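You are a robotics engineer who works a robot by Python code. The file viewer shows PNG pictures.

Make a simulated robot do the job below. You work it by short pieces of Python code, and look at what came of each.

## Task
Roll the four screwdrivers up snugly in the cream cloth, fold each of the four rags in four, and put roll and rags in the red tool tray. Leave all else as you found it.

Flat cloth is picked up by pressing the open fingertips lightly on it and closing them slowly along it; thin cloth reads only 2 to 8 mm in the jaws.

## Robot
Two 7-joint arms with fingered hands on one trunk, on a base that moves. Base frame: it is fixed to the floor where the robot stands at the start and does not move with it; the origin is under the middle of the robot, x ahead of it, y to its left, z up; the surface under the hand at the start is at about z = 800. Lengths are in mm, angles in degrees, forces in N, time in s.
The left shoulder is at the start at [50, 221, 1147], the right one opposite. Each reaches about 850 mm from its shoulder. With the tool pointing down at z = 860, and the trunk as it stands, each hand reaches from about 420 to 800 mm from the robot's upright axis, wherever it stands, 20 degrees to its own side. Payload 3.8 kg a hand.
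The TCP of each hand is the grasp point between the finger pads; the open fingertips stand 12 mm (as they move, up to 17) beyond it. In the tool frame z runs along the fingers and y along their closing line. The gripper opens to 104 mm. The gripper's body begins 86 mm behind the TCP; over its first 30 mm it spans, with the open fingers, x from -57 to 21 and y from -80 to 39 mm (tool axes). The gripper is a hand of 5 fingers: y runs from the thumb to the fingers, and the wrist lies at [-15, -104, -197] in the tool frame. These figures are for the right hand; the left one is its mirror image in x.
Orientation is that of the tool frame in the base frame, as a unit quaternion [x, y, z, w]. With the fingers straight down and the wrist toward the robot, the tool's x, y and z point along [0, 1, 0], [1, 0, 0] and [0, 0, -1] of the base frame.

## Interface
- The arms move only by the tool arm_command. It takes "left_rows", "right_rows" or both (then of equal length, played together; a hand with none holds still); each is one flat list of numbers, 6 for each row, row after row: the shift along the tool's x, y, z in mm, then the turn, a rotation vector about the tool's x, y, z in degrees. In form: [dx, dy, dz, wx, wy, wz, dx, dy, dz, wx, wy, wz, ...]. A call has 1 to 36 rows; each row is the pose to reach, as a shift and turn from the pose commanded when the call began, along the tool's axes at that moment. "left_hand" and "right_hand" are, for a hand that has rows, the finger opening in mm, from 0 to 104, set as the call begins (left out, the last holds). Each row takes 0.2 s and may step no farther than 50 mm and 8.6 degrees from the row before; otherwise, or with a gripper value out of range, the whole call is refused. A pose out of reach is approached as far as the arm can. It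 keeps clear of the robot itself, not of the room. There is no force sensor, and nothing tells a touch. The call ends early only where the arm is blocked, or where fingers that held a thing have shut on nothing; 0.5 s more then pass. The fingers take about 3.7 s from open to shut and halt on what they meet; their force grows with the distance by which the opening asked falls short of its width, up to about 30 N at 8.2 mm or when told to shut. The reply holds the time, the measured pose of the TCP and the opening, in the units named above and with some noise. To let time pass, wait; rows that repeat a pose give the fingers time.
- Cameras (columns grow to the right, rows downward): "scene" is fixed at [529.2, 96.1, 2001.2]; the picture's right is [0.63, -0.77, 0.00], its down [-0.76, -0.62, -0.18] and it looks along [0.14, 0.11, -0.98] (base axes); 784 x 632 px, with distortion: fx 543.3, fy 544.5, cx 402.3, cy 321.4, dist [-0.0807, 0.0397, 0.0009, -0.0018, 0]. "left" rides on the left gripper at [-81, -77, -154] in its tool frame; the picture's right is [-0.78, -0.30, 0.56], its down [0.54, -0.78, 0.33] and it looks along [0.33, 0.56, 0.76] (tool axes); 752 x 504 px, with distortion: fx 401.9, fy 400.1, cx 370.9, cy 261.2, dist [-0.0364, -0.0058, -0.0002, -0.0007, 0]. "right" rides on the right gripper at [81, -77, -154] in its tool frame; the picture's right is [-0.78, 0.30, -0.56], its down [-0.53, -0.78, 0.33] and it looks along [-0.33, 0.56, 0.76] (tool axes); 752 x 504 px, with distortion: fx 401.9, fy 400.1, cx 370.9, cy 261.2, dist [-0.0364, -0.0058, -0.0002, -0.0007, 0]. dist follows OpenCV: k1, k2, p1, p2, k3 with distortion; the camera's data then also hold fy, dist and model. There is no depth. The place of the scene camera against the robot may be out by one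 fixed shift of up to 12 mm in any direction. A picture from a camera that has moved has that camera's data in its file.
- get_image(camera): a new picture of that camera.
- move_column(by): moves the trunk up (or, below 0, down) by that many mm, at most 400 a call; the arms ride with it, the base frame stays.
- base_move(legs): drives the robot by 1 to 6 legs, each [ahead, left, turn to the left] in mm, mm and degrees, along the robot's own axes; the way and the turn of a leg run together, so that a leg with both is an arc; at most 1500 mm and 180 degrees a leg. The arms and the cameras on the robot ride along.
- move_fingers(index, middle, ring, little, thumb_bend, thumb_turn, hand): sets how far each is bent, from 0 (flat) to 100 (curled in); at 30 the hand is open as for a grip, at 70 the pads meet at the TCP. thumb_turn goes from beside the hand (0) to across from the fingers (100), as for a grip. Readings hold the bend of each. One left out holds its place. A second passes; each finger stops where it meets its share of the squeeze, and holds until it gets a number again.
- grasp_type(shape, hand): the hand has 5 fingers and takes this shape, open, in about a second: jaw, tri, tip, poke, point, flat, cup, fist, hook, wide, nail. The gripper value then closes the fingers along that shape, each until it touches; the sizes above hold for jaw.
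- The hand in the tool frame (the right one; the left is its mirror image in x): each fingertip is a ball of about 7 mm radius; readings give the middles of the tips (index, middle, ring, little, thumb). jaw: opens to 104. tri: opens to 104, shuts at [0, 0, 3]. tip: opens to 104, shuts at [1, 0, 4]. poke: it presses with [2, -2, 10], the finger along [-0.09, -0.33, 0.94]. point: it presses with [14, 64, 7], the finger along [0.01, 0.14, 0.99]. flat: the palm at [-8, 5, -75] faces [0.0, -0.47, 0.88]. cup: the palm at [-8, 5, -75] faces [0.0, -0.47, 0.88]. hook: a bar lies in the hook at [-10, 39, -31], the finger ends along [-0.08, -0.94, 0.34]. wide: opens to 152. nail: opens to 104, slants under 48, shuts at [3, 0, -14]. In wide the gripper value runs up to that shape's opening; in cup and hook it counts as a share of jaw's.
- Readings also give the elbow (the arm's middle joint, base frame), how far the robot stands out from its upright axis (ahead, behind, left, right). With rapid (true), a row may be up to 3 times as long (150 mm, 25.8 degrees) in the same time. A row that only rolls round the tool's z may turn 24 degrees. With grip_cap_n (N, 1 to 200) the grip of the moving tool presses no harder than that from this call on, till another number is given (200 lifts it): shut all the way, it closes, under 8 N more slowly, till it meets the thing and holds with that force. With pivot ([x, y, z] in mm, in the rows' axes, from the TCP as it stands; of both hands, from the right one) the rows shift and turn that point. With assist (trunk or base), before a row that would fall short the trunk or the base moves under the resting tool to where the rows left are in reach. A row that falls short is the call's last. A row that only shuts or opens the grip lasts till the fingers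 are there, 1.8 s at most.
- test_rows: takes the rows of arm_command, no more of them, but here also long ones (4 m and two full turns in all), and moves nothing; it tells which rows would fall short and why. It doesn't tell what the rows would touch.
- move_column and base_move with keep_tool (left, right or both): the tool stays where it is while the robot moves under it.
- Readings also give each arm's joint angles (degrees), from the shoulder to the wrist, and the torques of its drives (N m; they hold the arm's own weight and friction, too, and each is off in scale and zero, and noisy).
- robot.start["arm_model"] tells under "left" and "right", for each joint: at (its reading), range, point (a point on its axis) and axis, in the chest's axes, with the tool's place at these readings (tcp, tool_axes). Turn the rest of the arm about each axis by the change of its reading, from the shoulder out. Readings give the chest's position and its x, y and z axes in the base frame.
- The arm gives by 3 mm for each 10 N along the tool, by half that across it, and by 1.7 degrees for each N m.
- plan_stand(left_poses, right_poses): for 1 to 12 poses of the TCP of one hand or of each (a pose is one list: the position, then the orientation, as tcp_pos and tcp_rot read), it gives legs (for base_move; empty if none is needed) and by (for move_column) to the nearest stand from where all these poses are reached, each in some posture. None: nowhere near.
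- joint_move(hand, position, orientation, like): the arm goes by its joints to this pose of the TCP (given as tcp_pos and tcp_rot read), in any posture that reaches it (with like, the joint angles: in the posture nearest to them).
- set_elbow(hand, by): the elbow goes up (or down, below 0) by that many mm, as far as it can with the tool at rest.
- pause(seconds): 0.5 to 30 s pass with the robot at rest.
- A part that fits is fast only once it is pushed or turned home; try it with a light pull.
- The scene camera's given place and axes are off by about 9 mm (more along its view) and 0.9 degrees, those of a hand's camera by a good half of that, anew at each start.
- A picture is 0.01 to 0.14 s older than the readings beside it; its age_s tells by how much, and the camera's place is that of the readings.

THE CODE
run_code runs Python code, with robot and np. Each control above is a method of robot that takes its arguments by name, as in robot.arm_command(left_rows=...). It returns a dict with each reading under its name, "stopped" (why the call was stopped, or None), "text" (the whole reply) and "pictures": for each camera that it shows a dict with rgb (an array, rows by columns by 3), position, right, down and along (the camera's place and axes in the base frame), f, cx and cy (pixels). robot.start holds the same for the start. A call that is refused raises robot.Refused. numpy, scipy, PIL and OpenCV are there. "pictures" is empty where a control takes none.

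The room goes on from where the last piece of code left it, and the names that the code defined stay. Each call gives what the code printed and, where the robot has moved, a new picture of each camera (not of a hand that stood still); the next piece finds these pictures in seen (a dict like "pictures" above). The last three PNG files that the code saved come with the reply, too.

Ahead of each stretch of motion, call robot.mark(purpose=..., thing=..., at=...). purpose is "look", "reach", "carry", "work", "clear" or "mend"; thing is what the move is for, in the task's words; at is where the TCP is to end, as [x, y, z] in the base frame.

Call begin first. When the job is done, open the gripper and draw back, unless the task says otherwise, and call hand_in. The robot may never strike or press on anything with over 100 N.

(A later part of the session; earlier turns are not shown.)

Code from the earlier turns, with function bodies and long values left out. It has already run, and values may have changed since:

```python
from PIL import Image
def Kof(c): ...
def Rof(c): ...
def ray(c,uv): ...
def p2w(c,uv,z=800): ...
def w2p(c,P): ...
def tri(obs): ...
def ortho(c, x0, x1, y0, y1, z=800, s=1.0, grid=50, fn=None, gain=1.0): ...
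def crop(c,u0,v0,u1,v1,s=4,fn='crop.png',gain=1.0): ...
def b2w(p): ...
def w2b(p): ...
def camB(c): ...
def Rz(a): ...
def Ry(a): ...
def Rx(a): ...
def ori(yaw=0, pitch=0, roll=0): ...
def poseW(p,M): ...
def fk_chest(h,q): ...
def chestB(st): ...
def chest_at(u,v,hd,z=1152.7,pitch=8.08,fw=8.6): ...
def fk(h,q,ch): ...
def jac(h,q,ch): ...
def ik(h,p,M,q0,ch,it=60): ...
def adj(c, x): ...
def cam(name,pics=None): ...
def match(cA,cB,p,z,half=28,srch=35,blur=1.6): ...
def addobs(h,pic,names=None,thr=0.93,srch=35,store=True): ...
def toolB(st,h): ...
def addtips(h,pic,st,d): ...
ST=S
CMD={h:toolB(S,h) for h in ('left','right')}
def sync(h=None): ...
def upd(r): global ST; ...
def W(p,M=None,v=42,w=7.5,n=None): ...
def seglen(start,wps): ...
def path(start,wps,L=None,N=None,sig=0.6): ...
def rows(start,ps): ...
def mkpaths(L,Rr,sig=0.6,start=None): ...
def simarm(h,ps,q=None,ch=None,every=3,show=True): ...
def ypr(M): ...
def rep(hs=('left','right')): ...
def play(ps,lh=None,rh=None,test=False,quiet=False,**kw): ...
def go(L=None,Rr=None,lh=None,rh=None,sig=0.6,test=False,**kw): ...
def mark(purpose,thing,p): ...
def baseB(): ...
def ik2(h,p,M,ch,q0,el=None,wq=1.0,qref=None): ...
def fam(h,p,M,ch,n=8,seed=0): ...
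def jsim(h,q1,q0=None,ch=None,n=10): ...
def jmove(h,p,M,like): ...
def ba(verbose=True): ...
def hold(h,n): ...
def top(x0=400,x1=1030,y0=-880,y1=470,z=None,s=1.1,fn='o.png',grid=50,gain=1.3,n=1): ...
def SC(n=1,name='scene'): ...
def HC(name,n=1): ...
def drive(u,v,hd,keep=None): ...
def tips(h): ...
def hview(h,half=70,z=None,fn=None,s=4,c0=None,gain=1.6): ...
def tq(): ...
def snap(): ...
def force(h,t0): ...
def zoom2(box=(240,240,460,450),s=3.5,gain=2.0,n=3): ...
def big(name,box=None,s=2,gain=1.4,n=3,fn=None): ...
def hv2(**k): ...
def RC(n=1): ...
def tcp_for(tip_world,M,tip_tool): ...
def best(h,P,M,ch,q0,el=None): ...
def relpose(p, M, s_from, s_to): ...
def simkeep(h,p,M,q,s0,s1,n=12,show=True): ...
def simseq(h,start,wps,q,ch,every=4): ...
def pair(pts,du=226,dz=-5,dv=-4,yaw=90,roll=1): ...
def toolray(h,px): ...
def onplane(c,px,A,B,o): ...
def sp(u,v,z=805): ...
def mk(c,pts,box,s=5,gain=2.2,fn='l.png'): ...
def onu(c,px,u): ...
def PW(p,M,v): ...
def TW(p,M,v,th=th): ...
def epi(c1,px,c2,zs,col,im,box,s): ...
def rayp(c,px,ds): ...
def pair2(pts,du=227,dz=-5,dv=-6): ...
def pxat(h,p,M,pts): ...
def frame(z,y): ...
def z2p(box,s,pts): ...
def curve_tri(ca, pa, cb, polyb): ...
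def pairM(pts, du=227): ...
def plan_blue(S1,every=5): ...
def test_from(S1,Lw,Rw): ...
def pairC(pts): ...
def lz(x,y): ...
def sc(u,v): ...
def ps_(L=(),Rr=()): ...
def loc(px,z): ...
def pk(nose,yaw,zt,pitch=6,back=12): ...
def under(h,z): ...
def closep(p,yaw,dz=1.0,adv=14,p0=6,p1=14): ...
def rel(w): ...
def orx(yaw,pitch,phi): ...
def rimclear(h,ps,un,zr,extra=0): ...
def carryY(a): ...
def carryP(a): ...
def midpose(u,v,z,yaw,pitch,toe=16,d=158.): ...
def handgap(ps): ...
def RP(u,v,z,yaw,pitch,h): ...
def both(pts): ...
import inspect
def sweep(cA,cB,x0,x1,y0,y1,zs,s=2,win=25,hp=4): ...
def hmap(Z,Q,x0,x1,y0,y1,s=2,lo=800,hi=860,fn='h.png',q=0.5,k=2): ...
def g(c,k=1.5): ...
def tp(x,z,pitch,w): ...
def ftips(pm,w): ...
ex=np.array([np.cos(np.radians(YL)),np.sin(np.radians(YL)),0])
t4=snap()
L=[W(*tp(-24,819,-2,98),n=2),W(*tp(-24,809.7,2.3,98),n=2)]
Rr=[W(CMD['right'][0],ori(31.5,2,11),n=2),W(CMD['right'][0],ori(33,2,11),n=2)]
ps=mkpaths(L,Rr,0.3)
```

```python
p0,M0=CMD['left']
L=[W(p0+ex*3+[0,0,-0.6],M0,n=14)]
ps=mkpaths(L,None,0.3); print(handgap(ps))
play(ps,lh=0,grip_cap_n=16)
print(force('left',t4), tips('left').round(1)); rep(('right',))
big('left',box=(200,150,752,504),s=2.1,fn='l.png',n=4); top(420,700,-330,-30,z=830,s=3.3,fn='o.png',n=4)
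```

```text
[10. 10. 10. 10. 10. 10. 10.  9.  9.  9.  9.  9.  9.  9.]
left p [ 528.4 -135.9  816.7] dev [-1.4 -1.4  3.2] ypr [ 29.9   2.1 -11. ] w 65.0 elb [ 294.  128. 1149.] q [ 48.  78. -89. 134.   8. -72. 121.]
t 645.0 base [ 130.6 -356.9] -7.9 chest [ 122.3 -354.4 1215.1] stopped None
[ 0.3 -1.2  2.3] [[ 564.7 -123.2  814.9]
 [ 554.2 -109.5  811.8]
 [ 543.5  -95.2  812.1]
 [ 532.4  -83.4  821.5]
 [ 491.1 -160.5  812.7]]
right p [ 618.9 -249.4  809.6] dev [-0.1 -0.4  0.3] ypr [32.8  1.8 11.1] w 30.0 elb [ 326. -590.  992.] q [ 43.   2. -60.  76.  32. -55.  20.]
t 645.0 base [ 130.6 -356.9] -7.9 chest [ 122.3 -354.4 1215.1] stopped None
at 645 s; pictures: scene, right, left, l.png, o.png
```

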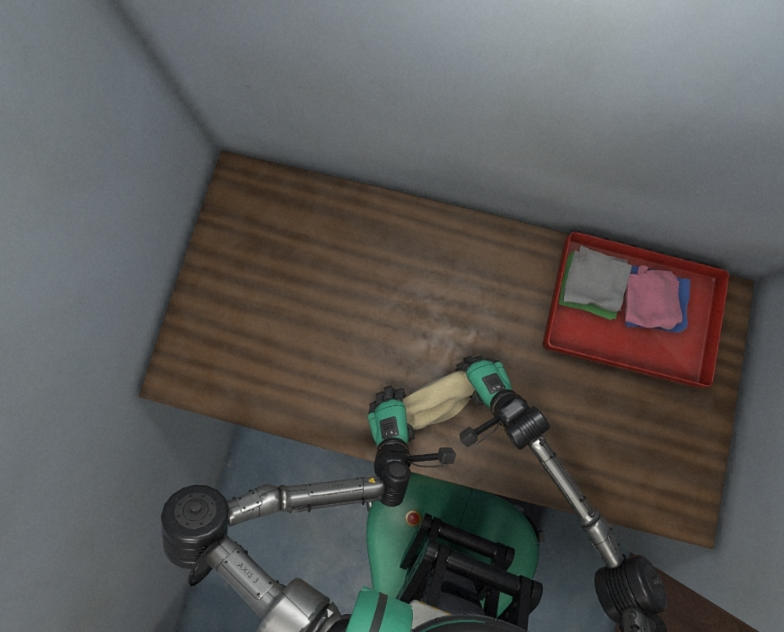

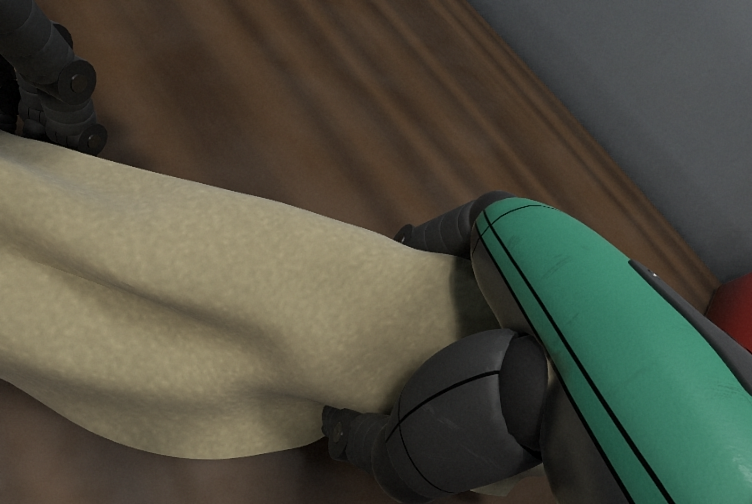

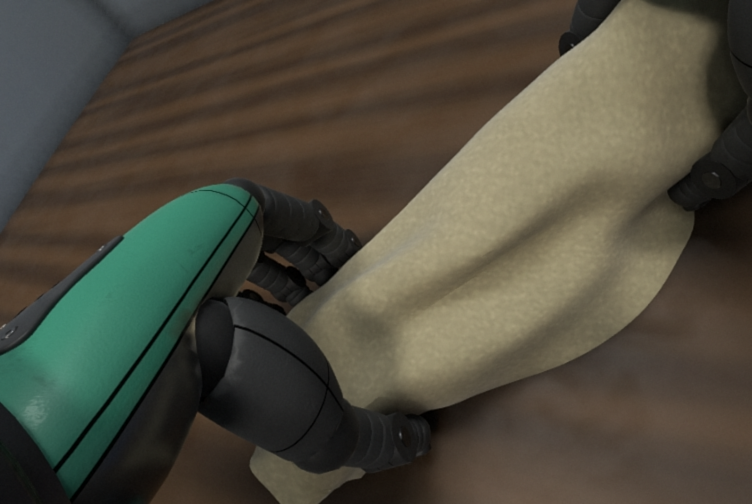

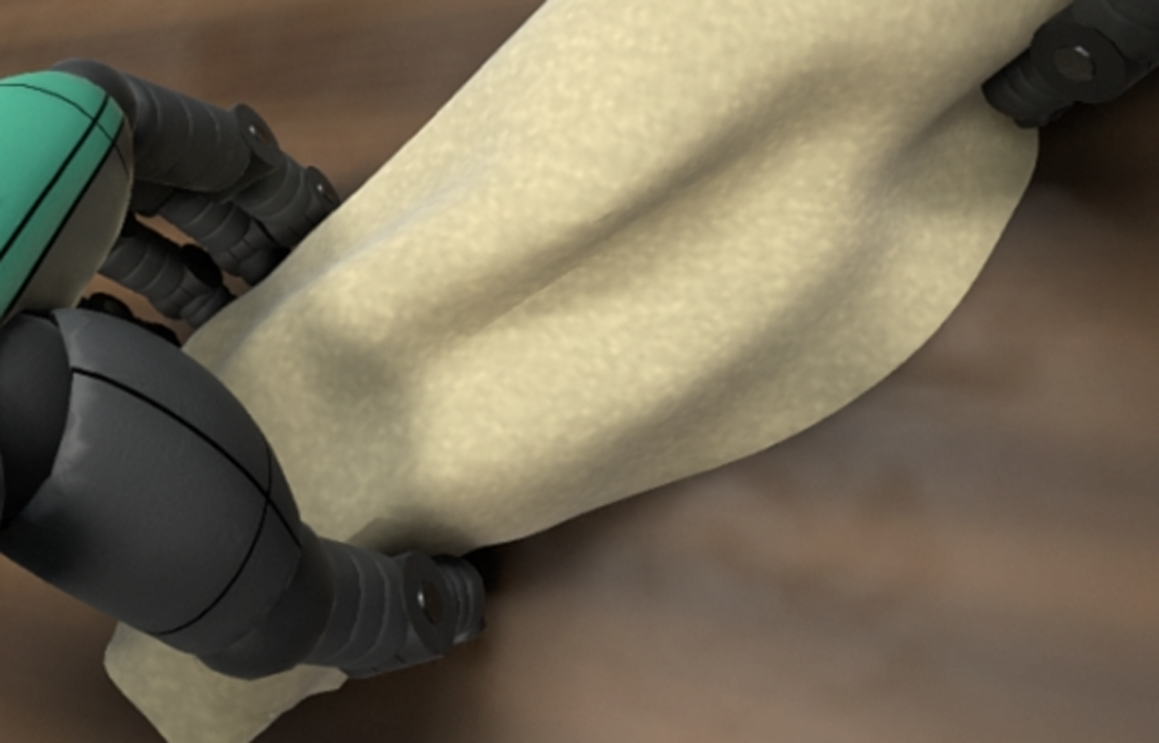

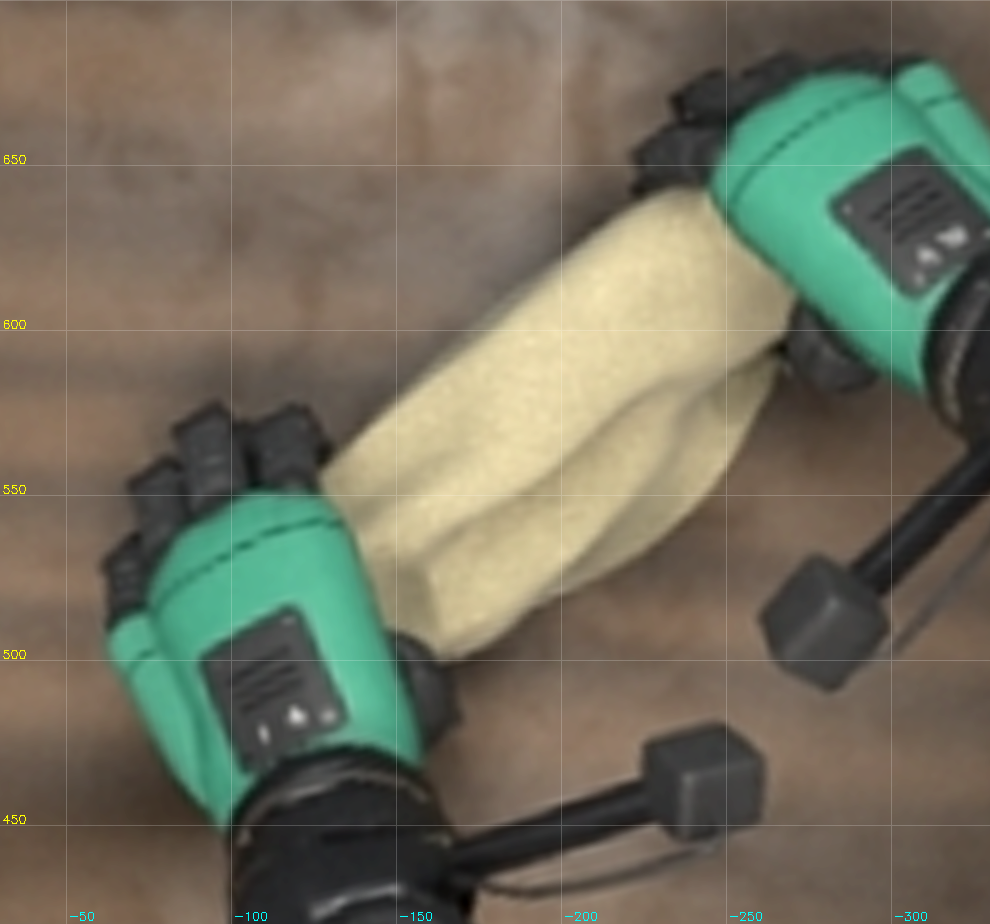

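```python
p0,M0=CMD['left']; t5=snap()
L=[W(p0+[-0.5,-0.7,7.0],ori(30,10.5,-11),n=5),W(p0+[-0.5,-0.7,7.0],ori(30,10.5,-11),n=2)]
ps=mkpaths(L,None,0.3); print(handgap(ps)); simarm('left',ps['left'],every=9)
mark('carry','cream cloth roll',L[-1]['p'])
play(ps)
print(force('left',t5), tips('left').round(1)); rep(('right',))
big('left',box=(200,150,752,504),s=2.1,fn='l.png',n=2)
```

```text
[11. 13. 15. 18. 21. 21. 21.]
left 0 [ 529.7 -134.6  814.9] q [ 48.  77. -89. 134.   5. -73. 122.] err 0.0 0.0 elb [ 294.  126. 1145.] wr [ 402. -148.  998.]
left 6 [ 529.3 -135.2  820.5] q [ 46.  76. -91. 135.  -4. -79. 125.] err 0.0 0.0 elb [ 296.  123. 1136.] wr [ 384. -159.  989.]
left p [ 529.7 -135.1  820.4] dev [ 0.4  0.1 -0.1] ypr [ 30.1  10.7 -10.9] w 55.5 elb [ 298.  123. 1135.] q [ 46.  75. -91. 135.  -5. -79. 125.]
t 646.9 base [ 130.6 -356.9] -7.9 chest [ 123.1 -353.9 1215.4] stopped None
[ 3.   0.1 -6.7] [[ 560.9 -124.7  823.6]
 [ 551.6 -110.8  820.5]
 [ 540.7  -96.4  820.9]
 [ 530.6  -82.8  829. ]
 [ 495.9 -157.2  810.2]]
right p [ 619.  -248.8  809.7] dev [-0.   0.2  0.4] ypr [32.7  2.  11.1] w 30.2 elb [ 326. -590.  992.] q [ 43.   2. -60.  76.  32. -55.  20.]
t 646.9 base [ 130.6 -356.9] -7.9 chest [ 123.1 -353.9 1215.4] stopped None
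at 647 s; pictures: scene, left, l.png
```

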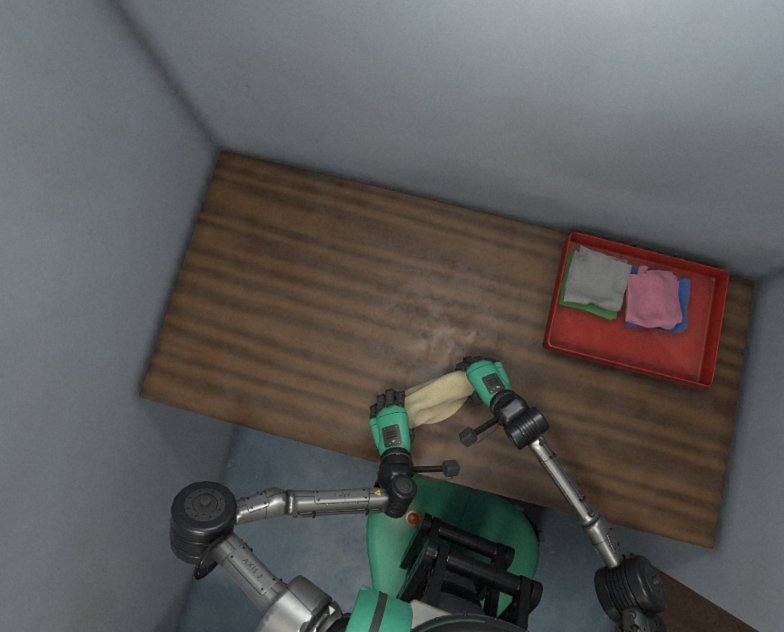

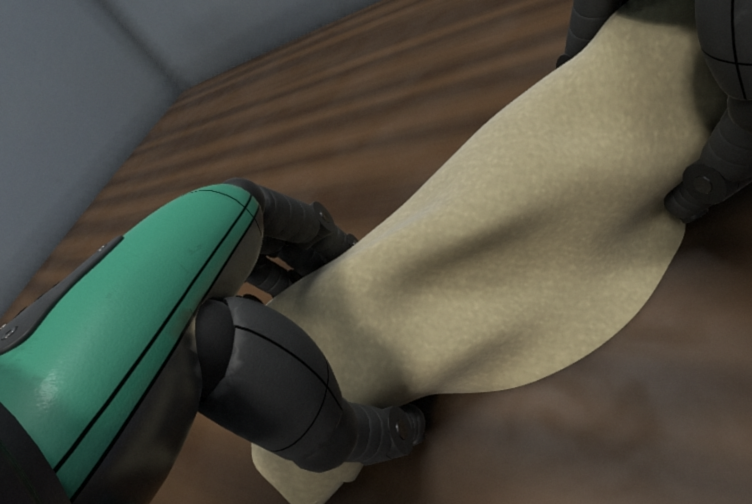

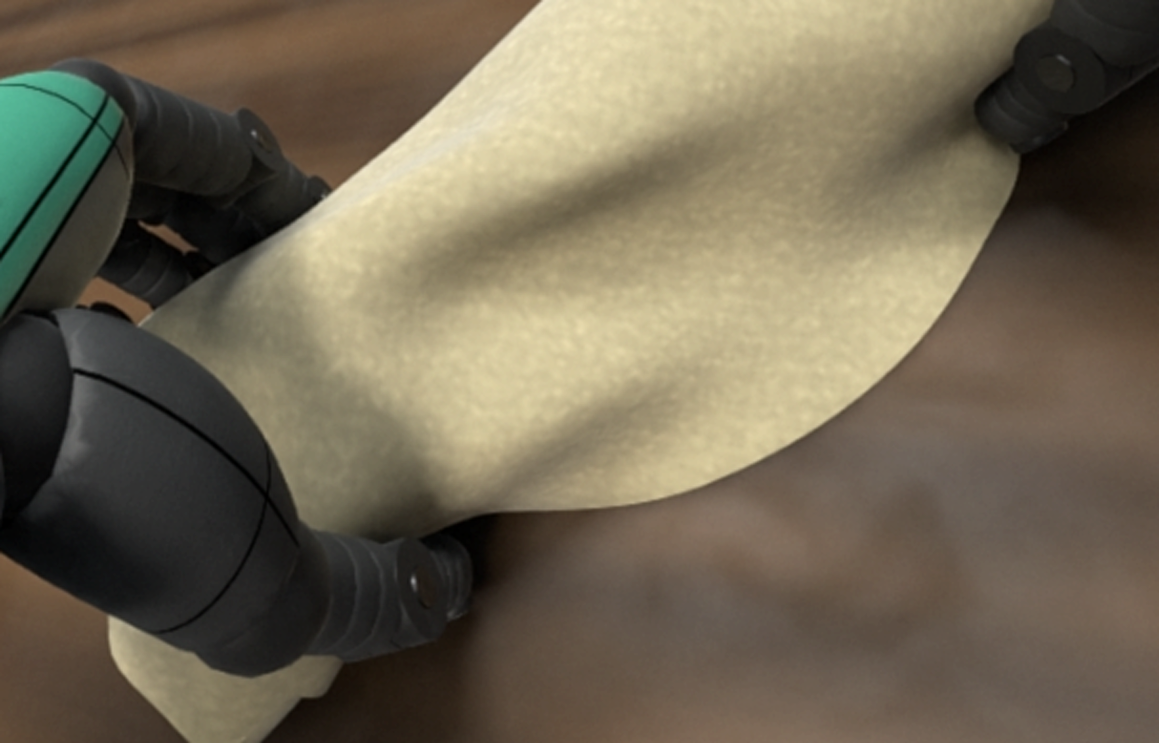

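```python
t6=snap()
pl,Ml=CMD['left']; pr,Mr=CMD['right']
L=[W(pl+[0,0,20],Ml,n=7)]; Rr=[W(pr+[0,0,20],Mr,n=7)]
mark('carry','cream cloth roll',L[-1]['p'])
go(L,Rr,sig=0.6)
print(force('left',t6),force('right',t6)); print(tips('left').round(1)); print(tips('right').round(1))
big('left',box=(200,100,752,504),s=2.0,fn='l.png',n=2); big('right',box=(0,100,552,504),s=2.0,fn='r.png',n=2)
```

```text
left p [ 530.1 -135.   840. ] dev [ 0.8  0.2 -0.5] ypr [ 30.   10.6 -10.9] w 46.2 elb [ 293.  127. 1144.] q [ 47.  77. -89. 138.  -2. -80. 123.]
right p [ 619.3 -248.5  828.6] dev [ 0.3  0.5 -0.7] ypr [32.8  1.9 11. ] w 30.0 elb [ 328. -592.  995.] q [ 44.   2. -59.  79.  32. -58.  21.]
t 649.1 base [ 130.6 -356.9] -7.9 chest [ 123.5 -353.8 1215.4] stopped None
[ 0.5 -0.6 -0.8] [-0.2  0.4 -2.7]
[[ 556.5 -127.4  843. ]
 [ 543.  -115.1  839.6]
 [ 534.8 -100.4  838.8]
 [ 527.9  -84.4  848.1]
 [ 498.1 -155.5  829.5]]
[[ 633.3 -231.5  828.1]
 [ 638.9 -247.9  825. ]
 [ 646.9 -263.1  824.8]
 [ 658.3 -274.4  832.8]
 [ 600.7 -260.6  825.2]]
at 650 s; pictures: scene, right, left, l.png, r.png
```

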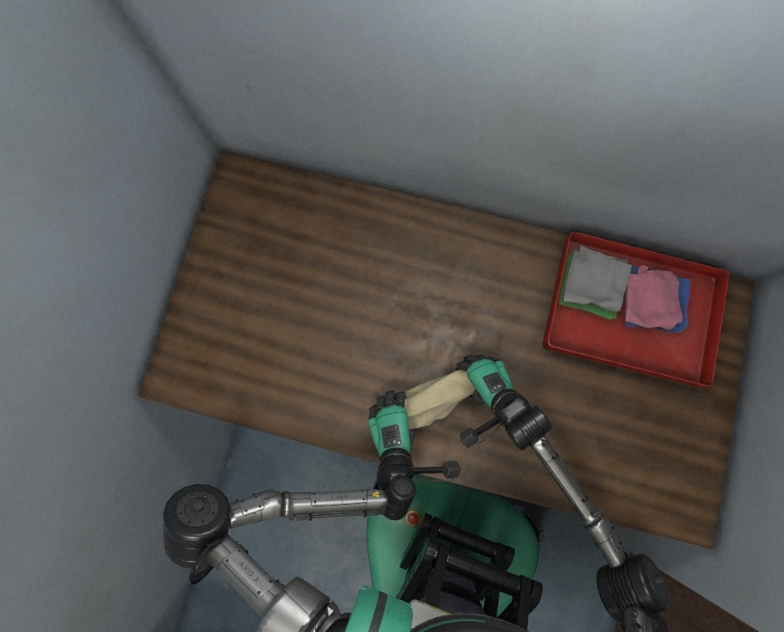

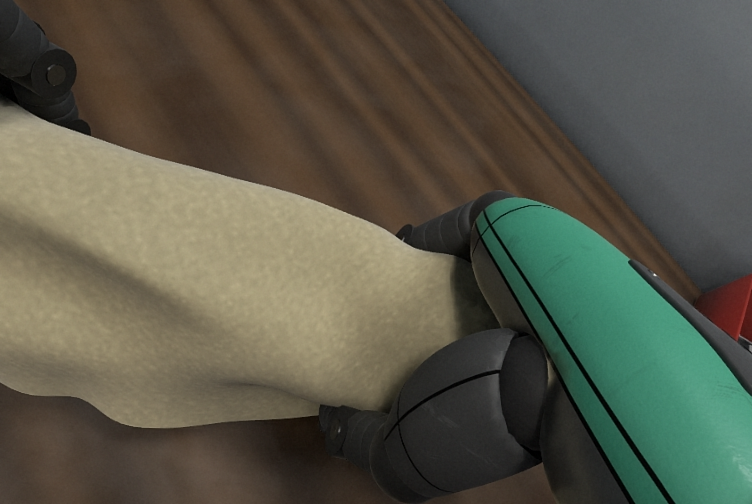

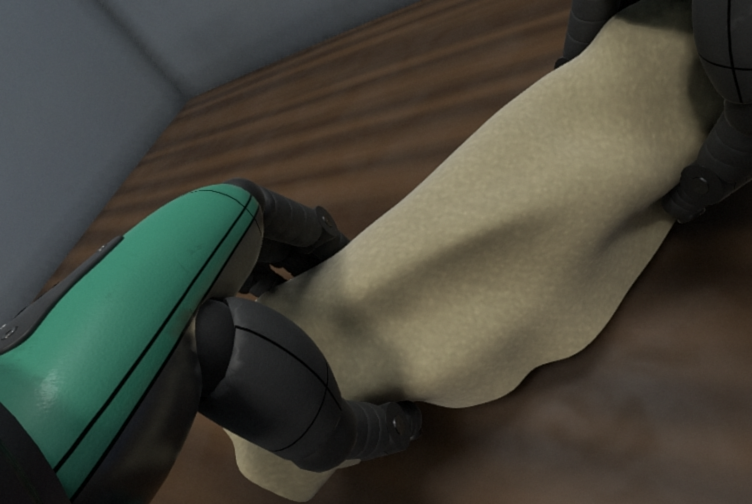

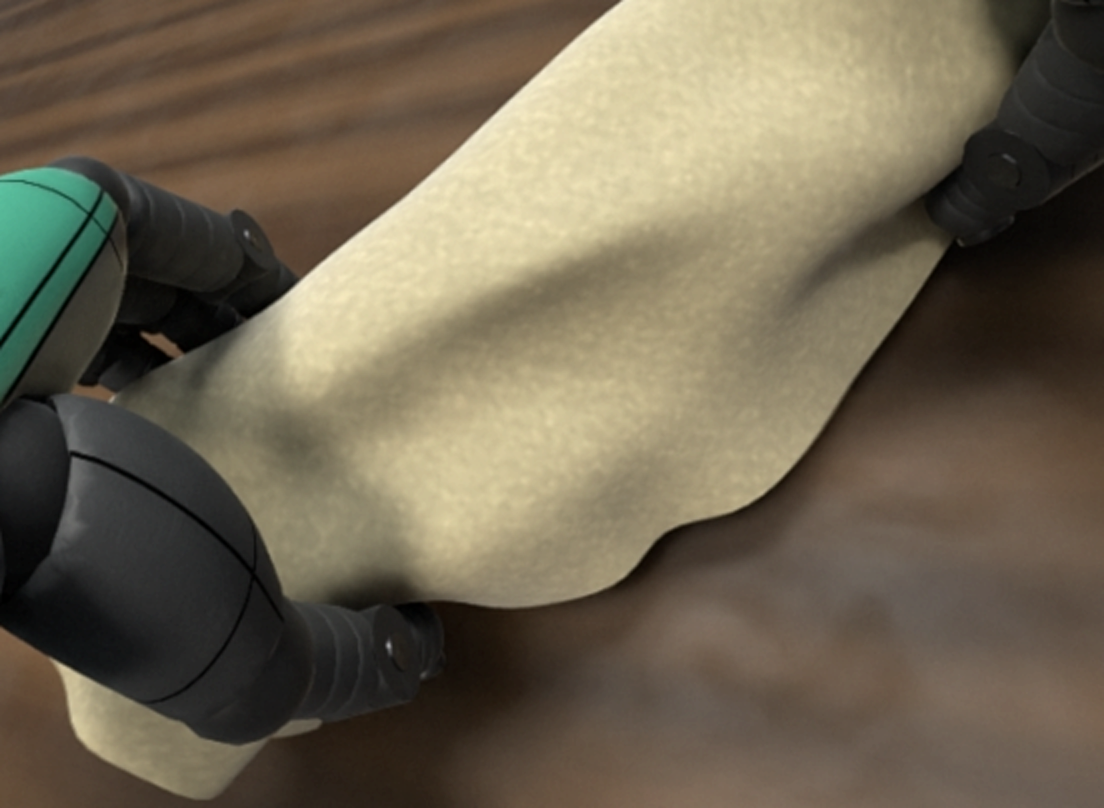

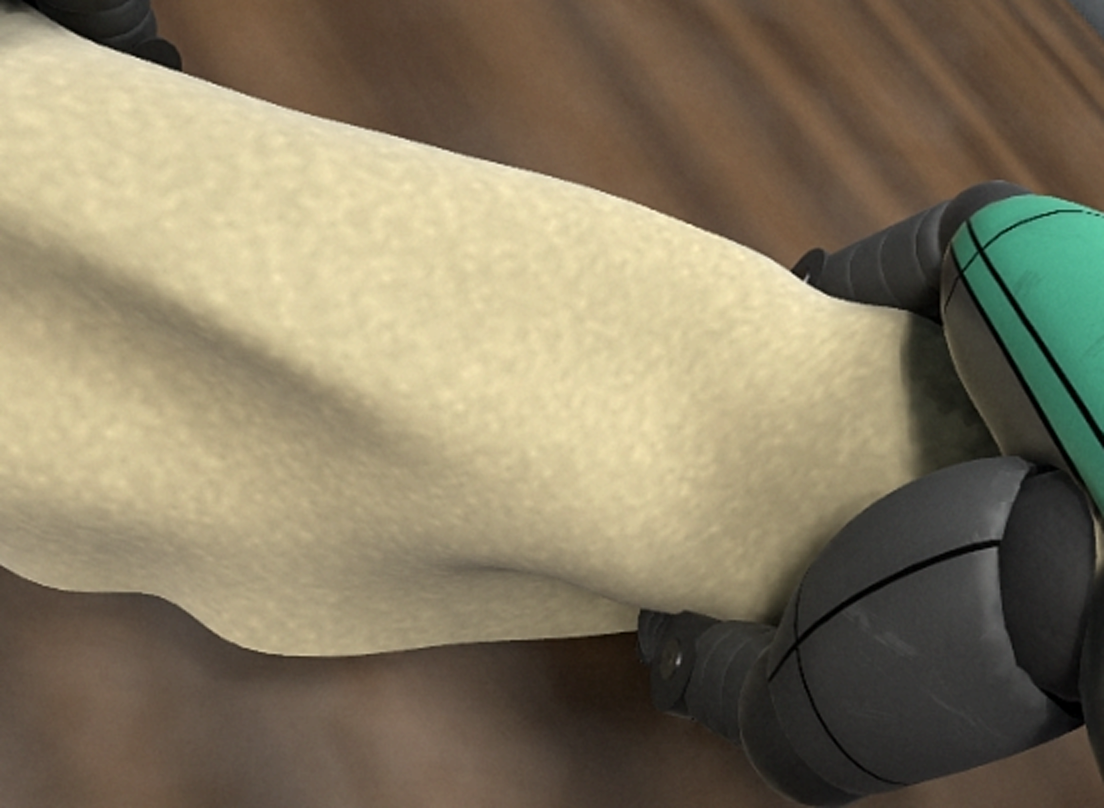

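```python
cl=HC('left',4); cr=HC('right',4)
print(cl['position'],cr['position'], cl.keys())
def shiftc(c,d):
    c=dict(c); c['position']=np.array(c['position'],float)+np.array(d,float); return c
zs2=np.arange(795,900,1.0)
best=[]
for du in np.arange(-6,6.1,1.0):
    Z,Q=sweep(cl,shiftc(cr,(du*0.82,du*0.57,5)),540,610,-230,-170,zs2[20:90],s=2,win=25); best.append((round(float(np.median(Q)),3),du))
print(best)
```

```text
[ 464.2 -229.8  988.4] [ 533.  -247.7  988.5] dict_keys(['position', 'right', 'down', 'along', 'f', 'cx', 'cy', 'fy', 'dist', 'model', 'age_s', 'rgb'])
[(0.235, np.float64(-6.0)), (0.226, np.float64(-5.0)), (0.234, np.float64(-4.0)), (0.247, np.float64(-3.0)), (0.263, np.float64(-2.0)), (0.303, np.float64(-1.0)), (0.448, np.float64(0.0)), (0.402, np.float64(1.0)), (0.299, np.float64(2.0)), (0.269, np.float64(3.0)), (0.253, np.float64(4.0)), (0.26, np.float64(5.0)), (0.259, np.float64(6.0))]
at 650 s; pictures: none, as the robot has not moved
```

```python
res=[]
for dv in np.arange(-2,3.1,0.5):
    Z,Q=sweep(cl,shiftc(cr,(0.3,dv,5)),530,620,-240,-160,zs2[20:90],s=2,win=25); res.append((round(float(np.median(Q)),3),dv))
print(res); dv=max(res)[1]
Z,Q=sweep(cl,shiftc(cr,(0.3,dv,5)),470,700,-290,-100,zs2,s=2,win=19); hmap(Z,Q,470,700,-290,-100,lo=800,hi=890,q=0.45)
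C0=np.array([574,-192.]); n=np.array([np.cos(np.radians(38)),np.sin(np.radians(38))]); a=np.array([-n[1],n[0]])
for s in range(60,-75,-12):
    out=[]
    for t in range(-55,61,5):
        p=C0+a*s+n*t; i,j=int((700-p[0])*2),int((-100-p[1])*2)
        out.append('%2d'%(Z[i,j]-801) if 0<=i<Z.shape[0] and 0<=j<Z.shape[1] and Q[i,j]>0.45 else ' .')
    print('%4d'%s,' '.join(out))
```

```text
[(0.325, np.float64(-2.0)), (0.331, np.float64(-1.5)), (0.366, np.float64(-1.0)), (0.448, np.float64(-0.5)), (0.507, np.float64(0.0)), (0.494, np.float64(0.5)), (0.427, np.float64(1.0)), (0.379, np.float64(1.5)), (0.361, np.float64(2.0)), (0.358, np.float64(2.5)), (0.335, np.float64(3.0))]
  60  .  . 20  .  .  2  0  .  .  .  .  . 72 79 79 79 77  . 76  . 97  3  1  .
  48  .  .  .  .  .  .  .  .  .  .  .  . 84 81 81 82 79 93  . 96  6  .  .  .
  36 30 30 30  .  .  .  . 84 89 90 90  . 85 82 82 82 80  . 17 95  .  .  .  .
  24 30 29 29 25 54 61 83 84 86 88 89  .  . 82 80 80 82 77 73 -4  .  .  .  .
  12 25 24 24  .  .  . 78 81 86 86 87 88  . 85 80 80 80 80 75  .  .  . 70 97
   0 26 26 27  .  .  . 75 81 83 84 85  .  .  . 83 81 81 82 78 73 29 97 96 95
 -12 29 28 28 26  .  .  . 78 79 81 83 84 86 78 86 81 81 81 81 76 95 94 92 77
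 -24  9 30 29 28 24 52  .  . 77 77 81 82 85 87 88 84 82 83 83 79 98 78 77 98
 -36  7 78 28 26 25 22 50  . 74 76 77 79 81 84 86 85 83 84 84 80 76 98 98 98
 -48 58 55 76 26 26 27 20  .  .  . 77 80 84 85 87 86 84 84 84 81  . 98 98 97
 -60 33  .  7 84 28 28 27 48  .  .  . 87 89 90 89 85 85 85 93 98 97 97 96 97
 -72  . -4  .  . 91 91 94 98 90 87 86  . 94 94 92 89 92 91 85  .  . 94 75 68
at 650 s; pictures: h.png
```

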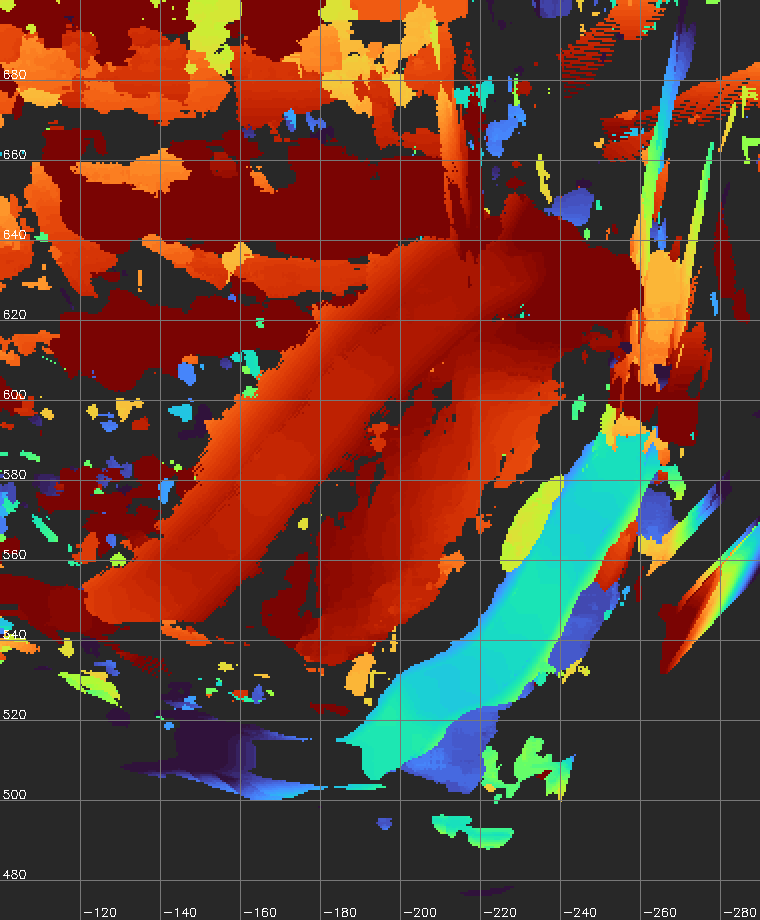

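```python
crs=shiftc(cr,(0.3,0.2,5))
a=ortho(cl,470,760,-300,-60,z=801,s=2.4,grid=20,gain=1.8); b=ortho(crs,470,760,-300,-60,z=801,s=2.4,grid=20,gain=1.8)
Image.fromarray(np.hstack([a,b])).save('o.png')
mk(cl,[tips('right')[4]+[0,0,5]],(640,130,752,250),s=6,fn='l.png'); mk(cr,[tips('right')[4]],(290,380,402,500),s=6,fn='r.png');
```

```text
at 650 s; pictures: o.png, l.png, r.png
```

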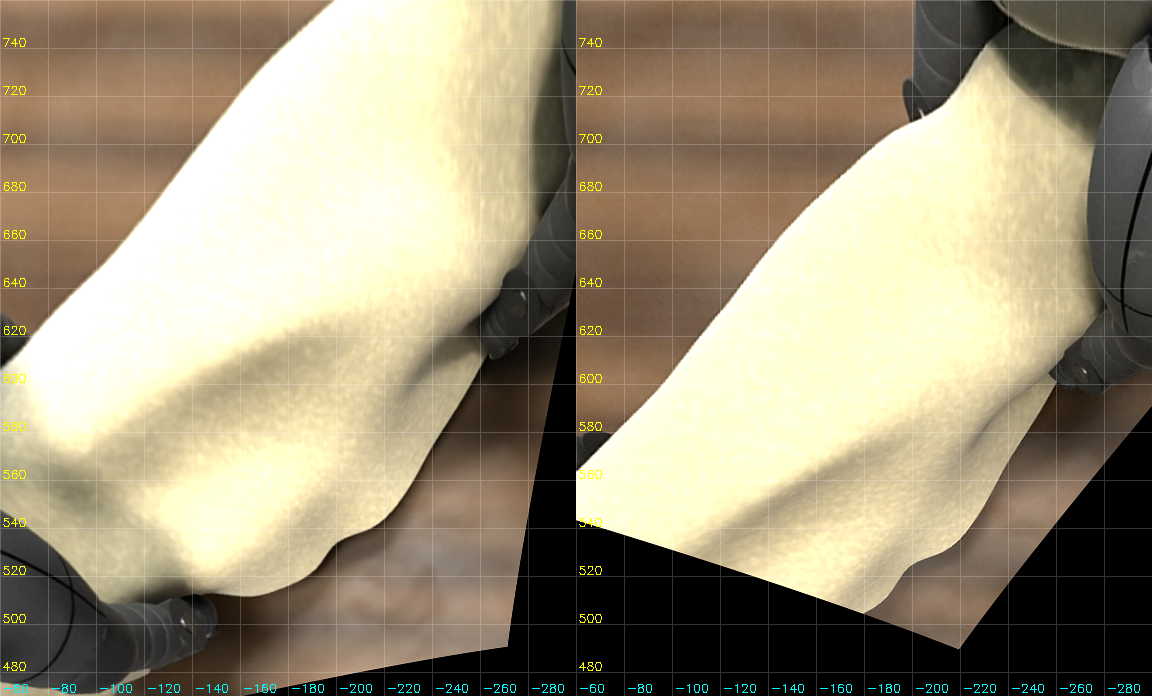

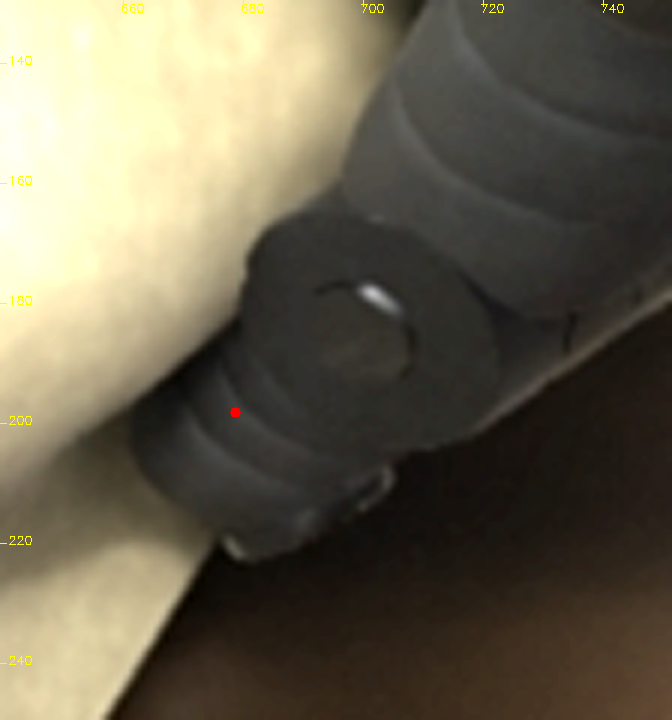

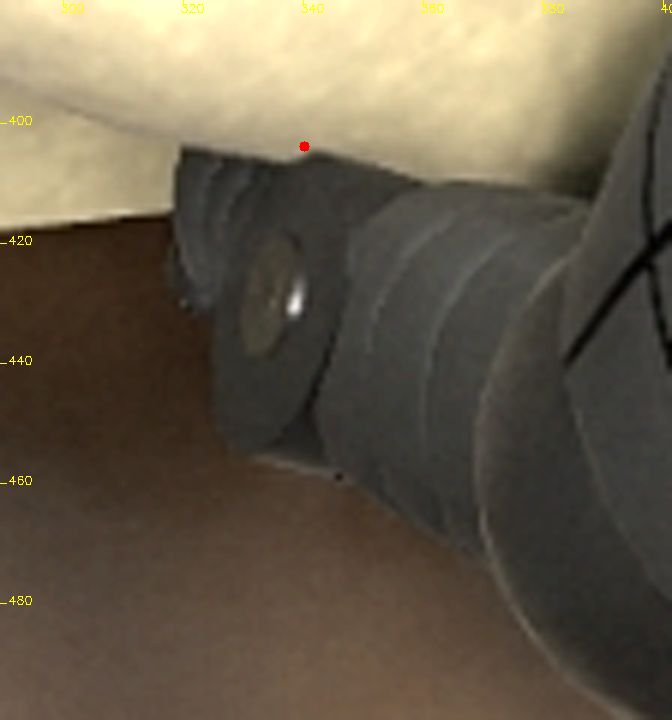

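```python
G0={h:(CMD[h][0].copy(),CMD[h][1].copy()) for h in ('left','right')}
c0=(G0['left'][0]+G0['right'][0])/2; d=G0['left'][0]-G0['right'][0]; Y0=np.degrees(np.arctan2(-d[0],d[1])); print(c0,Y0,np.linalg.norm(d))
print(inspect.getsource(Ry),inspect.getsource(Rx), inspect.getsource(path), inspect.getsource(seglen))
for k in ST: 
    if 'stand' in k or 'out' in k: print(k,ST[k])
pts=[(585,-205,880,36,0,4),(650,-300,925,26,0,5),(750,-450,935,10,0,6),(830,-550,915,0,0,4),(830,-553,870,0,0,3),(795,-553,835,0,0,4)]
L,Rr=both(pts); ps=mkpaths(L,Rr,0.8)
simarm('left',ps['left']); simarm('right',ps['right']); play(ps,test=True)
```

```text
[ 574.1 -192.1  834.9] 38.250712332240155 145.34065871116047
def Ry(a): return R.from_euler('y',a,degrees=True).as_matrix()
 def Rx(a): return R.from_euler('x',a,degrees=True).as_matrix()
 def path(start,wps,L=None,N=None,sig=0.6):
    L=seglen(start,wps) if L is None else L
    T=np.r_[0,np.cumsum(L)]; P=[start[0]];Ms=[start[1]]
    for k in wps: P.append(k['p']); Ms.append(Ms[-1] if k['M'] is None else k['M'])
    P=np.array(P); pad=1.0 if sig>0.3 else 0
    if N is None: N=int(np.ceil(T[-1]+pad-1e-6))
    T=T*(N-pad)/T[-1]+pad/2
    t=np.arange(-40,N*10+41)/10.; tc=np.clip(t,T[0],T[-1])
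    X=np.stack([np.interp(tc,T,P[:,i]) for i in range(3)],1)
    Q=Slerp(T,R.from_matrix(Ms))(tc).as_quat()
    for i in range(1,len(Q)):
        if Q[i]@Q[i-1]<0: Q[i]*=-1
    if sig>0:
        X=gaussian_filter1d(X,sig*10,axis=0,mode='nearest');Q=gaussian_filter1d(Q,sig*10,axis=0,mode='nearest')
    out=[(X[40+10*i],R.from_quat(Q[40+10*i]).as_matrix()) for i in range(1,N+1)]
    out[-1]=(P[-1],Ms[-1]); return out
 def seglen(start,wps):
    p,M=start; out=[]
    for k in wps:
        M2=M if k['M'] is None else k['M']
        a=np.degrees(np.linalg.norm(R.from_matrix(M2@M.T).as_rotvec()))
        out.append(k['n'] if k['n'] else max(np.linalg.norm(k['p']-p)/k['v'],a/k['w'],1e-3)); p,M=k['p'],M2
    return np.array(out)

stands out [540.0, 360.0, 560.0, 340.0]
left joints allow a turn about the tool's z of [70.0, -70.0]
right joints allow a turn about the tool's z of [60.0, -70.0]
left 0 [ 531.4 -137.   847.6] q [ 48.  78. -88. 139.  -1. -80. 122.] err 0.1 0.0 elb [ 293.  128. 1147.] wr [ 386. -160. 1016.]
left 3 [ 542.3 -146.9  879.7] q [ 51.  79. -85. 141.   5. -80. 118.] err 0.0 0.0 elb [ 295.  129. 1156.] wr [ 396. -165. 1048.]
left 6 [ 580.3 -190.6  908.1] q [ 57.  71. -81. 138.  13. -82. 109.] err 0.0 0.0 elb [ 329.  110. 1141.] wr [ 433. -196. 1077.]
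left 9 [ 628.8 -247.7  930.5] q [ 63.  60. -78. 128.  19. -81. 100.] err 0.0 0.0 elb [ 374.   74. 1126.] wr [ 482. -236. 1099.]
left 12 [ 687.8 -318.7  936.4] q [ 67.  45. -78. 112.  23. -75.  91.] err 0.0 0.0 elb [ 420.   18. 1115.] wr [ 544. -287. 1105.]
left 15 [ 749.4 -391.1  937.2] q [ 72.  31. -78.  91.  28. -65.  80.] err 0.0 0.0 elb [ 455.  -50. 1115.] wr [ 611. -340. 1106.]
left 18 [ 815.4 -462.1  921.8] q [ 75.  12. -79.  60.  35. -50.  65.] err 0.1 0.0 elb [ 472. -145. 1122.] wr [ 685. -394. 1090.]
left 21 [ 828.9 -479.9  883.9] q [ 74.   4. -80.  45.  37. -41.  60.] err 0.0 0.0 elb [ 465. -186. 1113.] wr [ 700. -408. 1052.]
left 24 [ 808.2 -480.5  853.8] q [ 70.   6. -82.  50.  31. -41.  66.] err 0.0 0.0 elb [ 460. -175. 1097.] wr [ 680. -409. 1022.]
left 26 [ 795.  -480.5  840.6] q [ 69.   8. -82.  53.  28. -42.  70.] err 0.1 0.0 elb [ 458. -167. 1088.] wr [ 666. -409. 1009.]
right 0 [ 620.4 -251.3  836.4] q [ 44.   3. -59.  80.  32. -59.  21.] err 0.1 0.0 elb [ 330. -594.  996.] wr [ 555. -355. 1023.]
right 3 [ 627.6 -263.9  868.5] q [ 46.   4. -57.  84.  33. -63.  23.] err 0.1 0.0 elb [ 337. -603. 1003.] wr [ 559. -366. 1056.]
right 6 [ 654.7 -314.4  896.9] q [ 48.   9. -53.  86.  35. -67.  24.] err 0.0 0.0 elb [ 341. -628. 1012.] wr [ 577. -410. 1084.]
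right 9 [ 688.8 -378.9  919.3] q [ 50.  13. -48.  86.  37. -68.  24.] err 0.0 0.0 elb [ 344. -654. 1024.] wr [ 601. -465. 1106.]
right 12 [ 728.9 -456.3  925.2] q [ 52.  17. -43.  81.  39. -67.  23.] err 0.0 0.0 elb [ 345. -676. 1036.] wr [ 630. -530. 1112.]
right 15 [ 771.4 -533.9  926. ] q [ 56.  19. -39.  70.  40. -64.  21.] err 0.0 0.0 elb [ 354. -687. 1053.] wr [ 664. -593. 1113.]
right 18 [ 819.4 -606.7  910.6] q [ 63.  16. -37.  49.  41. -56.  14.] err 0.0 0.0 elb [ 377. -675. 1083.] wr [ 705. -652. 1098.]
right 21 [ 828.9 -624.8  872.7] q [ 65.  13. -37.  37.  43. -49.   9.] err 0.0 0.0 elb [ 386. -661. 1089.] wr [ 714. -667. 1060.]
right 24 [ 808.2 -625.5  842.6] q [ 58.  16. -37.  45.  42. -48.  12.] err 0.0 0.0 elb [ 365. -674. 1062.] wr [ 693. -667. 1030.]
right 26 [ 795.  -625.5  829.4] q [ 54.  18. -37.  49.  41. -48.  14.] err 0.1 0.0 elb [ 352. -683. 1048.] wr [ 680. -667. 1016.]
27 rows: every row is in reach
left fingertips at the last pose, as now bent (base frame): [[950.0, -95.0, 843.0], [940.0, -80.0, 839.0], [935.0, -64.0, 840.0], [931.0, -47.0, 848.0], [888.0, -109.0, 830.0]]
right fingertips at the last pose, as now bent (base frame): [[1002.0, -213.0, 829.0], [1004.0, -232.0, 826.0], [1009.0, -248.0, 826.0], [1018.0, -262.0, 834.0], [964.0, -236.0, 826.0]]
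at 650 s; pictures: scene
```

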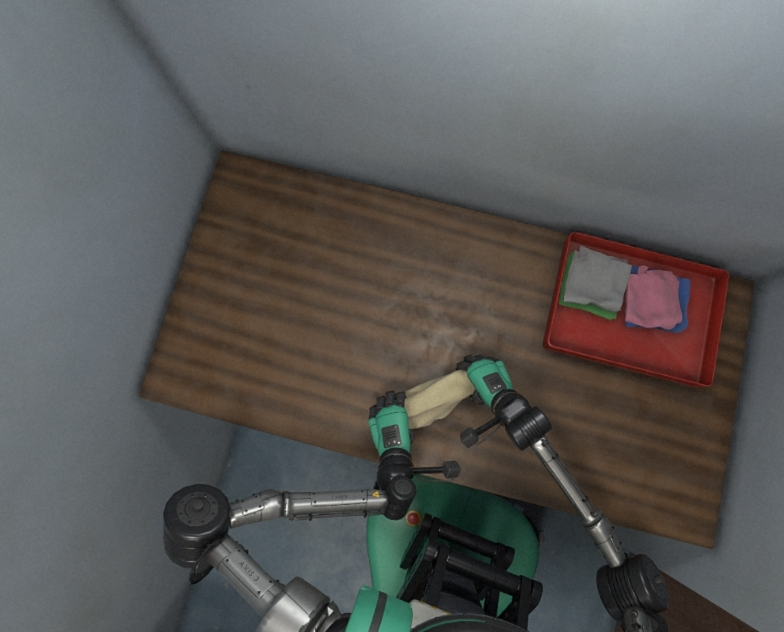

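```python
pts=[(576,-195,855,38,0,4),(590,-212,878,35,0,4)]
L,Rr=both(pts); ps=mkpaths(L,Rr,0.8)
mark('carry','cream cloth roll',RP(795,-553,835,0,0,'right')[0])
play(ps)
print(tips('left').round(1)); print(tips('right').round(1))
big('left',box=(200,0,752,504),s=1.8,fn='l.png',n=1); big('right',box=(0,0,552,504),s=1.8,fn='r.png',n=1); top(420,760,-400,-30,z=870,s=2.6,fn='o.png',n=1)
```

```text
left p [ 548.7 -152.7  883.6] dev [ 0.3 -0.  -0. ] ypr [ 26.8  10.5 -10.8] w 20.0 elb [ 298.  127. 1154.] q [ 51.  78. -84. 141.   6. -80. 116.]
right p [ 631.4 -270.8  872.4] dev [-0.2  0.5  0. ] ypr [29.8  2.2 10.6] w 26.8 elb [ 336. -606. 1003.] q [ 46.   5. -56.  85.  32. -64.  24.]
t 652.0 base [ 130.6 -356.9] -7.9 chest [ 123.6 -353.7 1215.4] stopped None
[[ 565.  -151.8  883.1]
 [ 556.7 -137.8  878. ]
 [ 553.3 -118.7  882.1]
 [ 538.3 -107.1  890.1]
 [ 528.6 -166.   876.7]]
[[ 646.3 -254.5  871.9]
 [ 648.8 -272.2  868.6]
 [ 656.2 -287.1  868.8]
 [ 668.9 -298.7  877. ]
 [ 614.1 -284.3  867.8]]
at 652 s; pictures: scene, right, left, l.png, r.png, o.png
```

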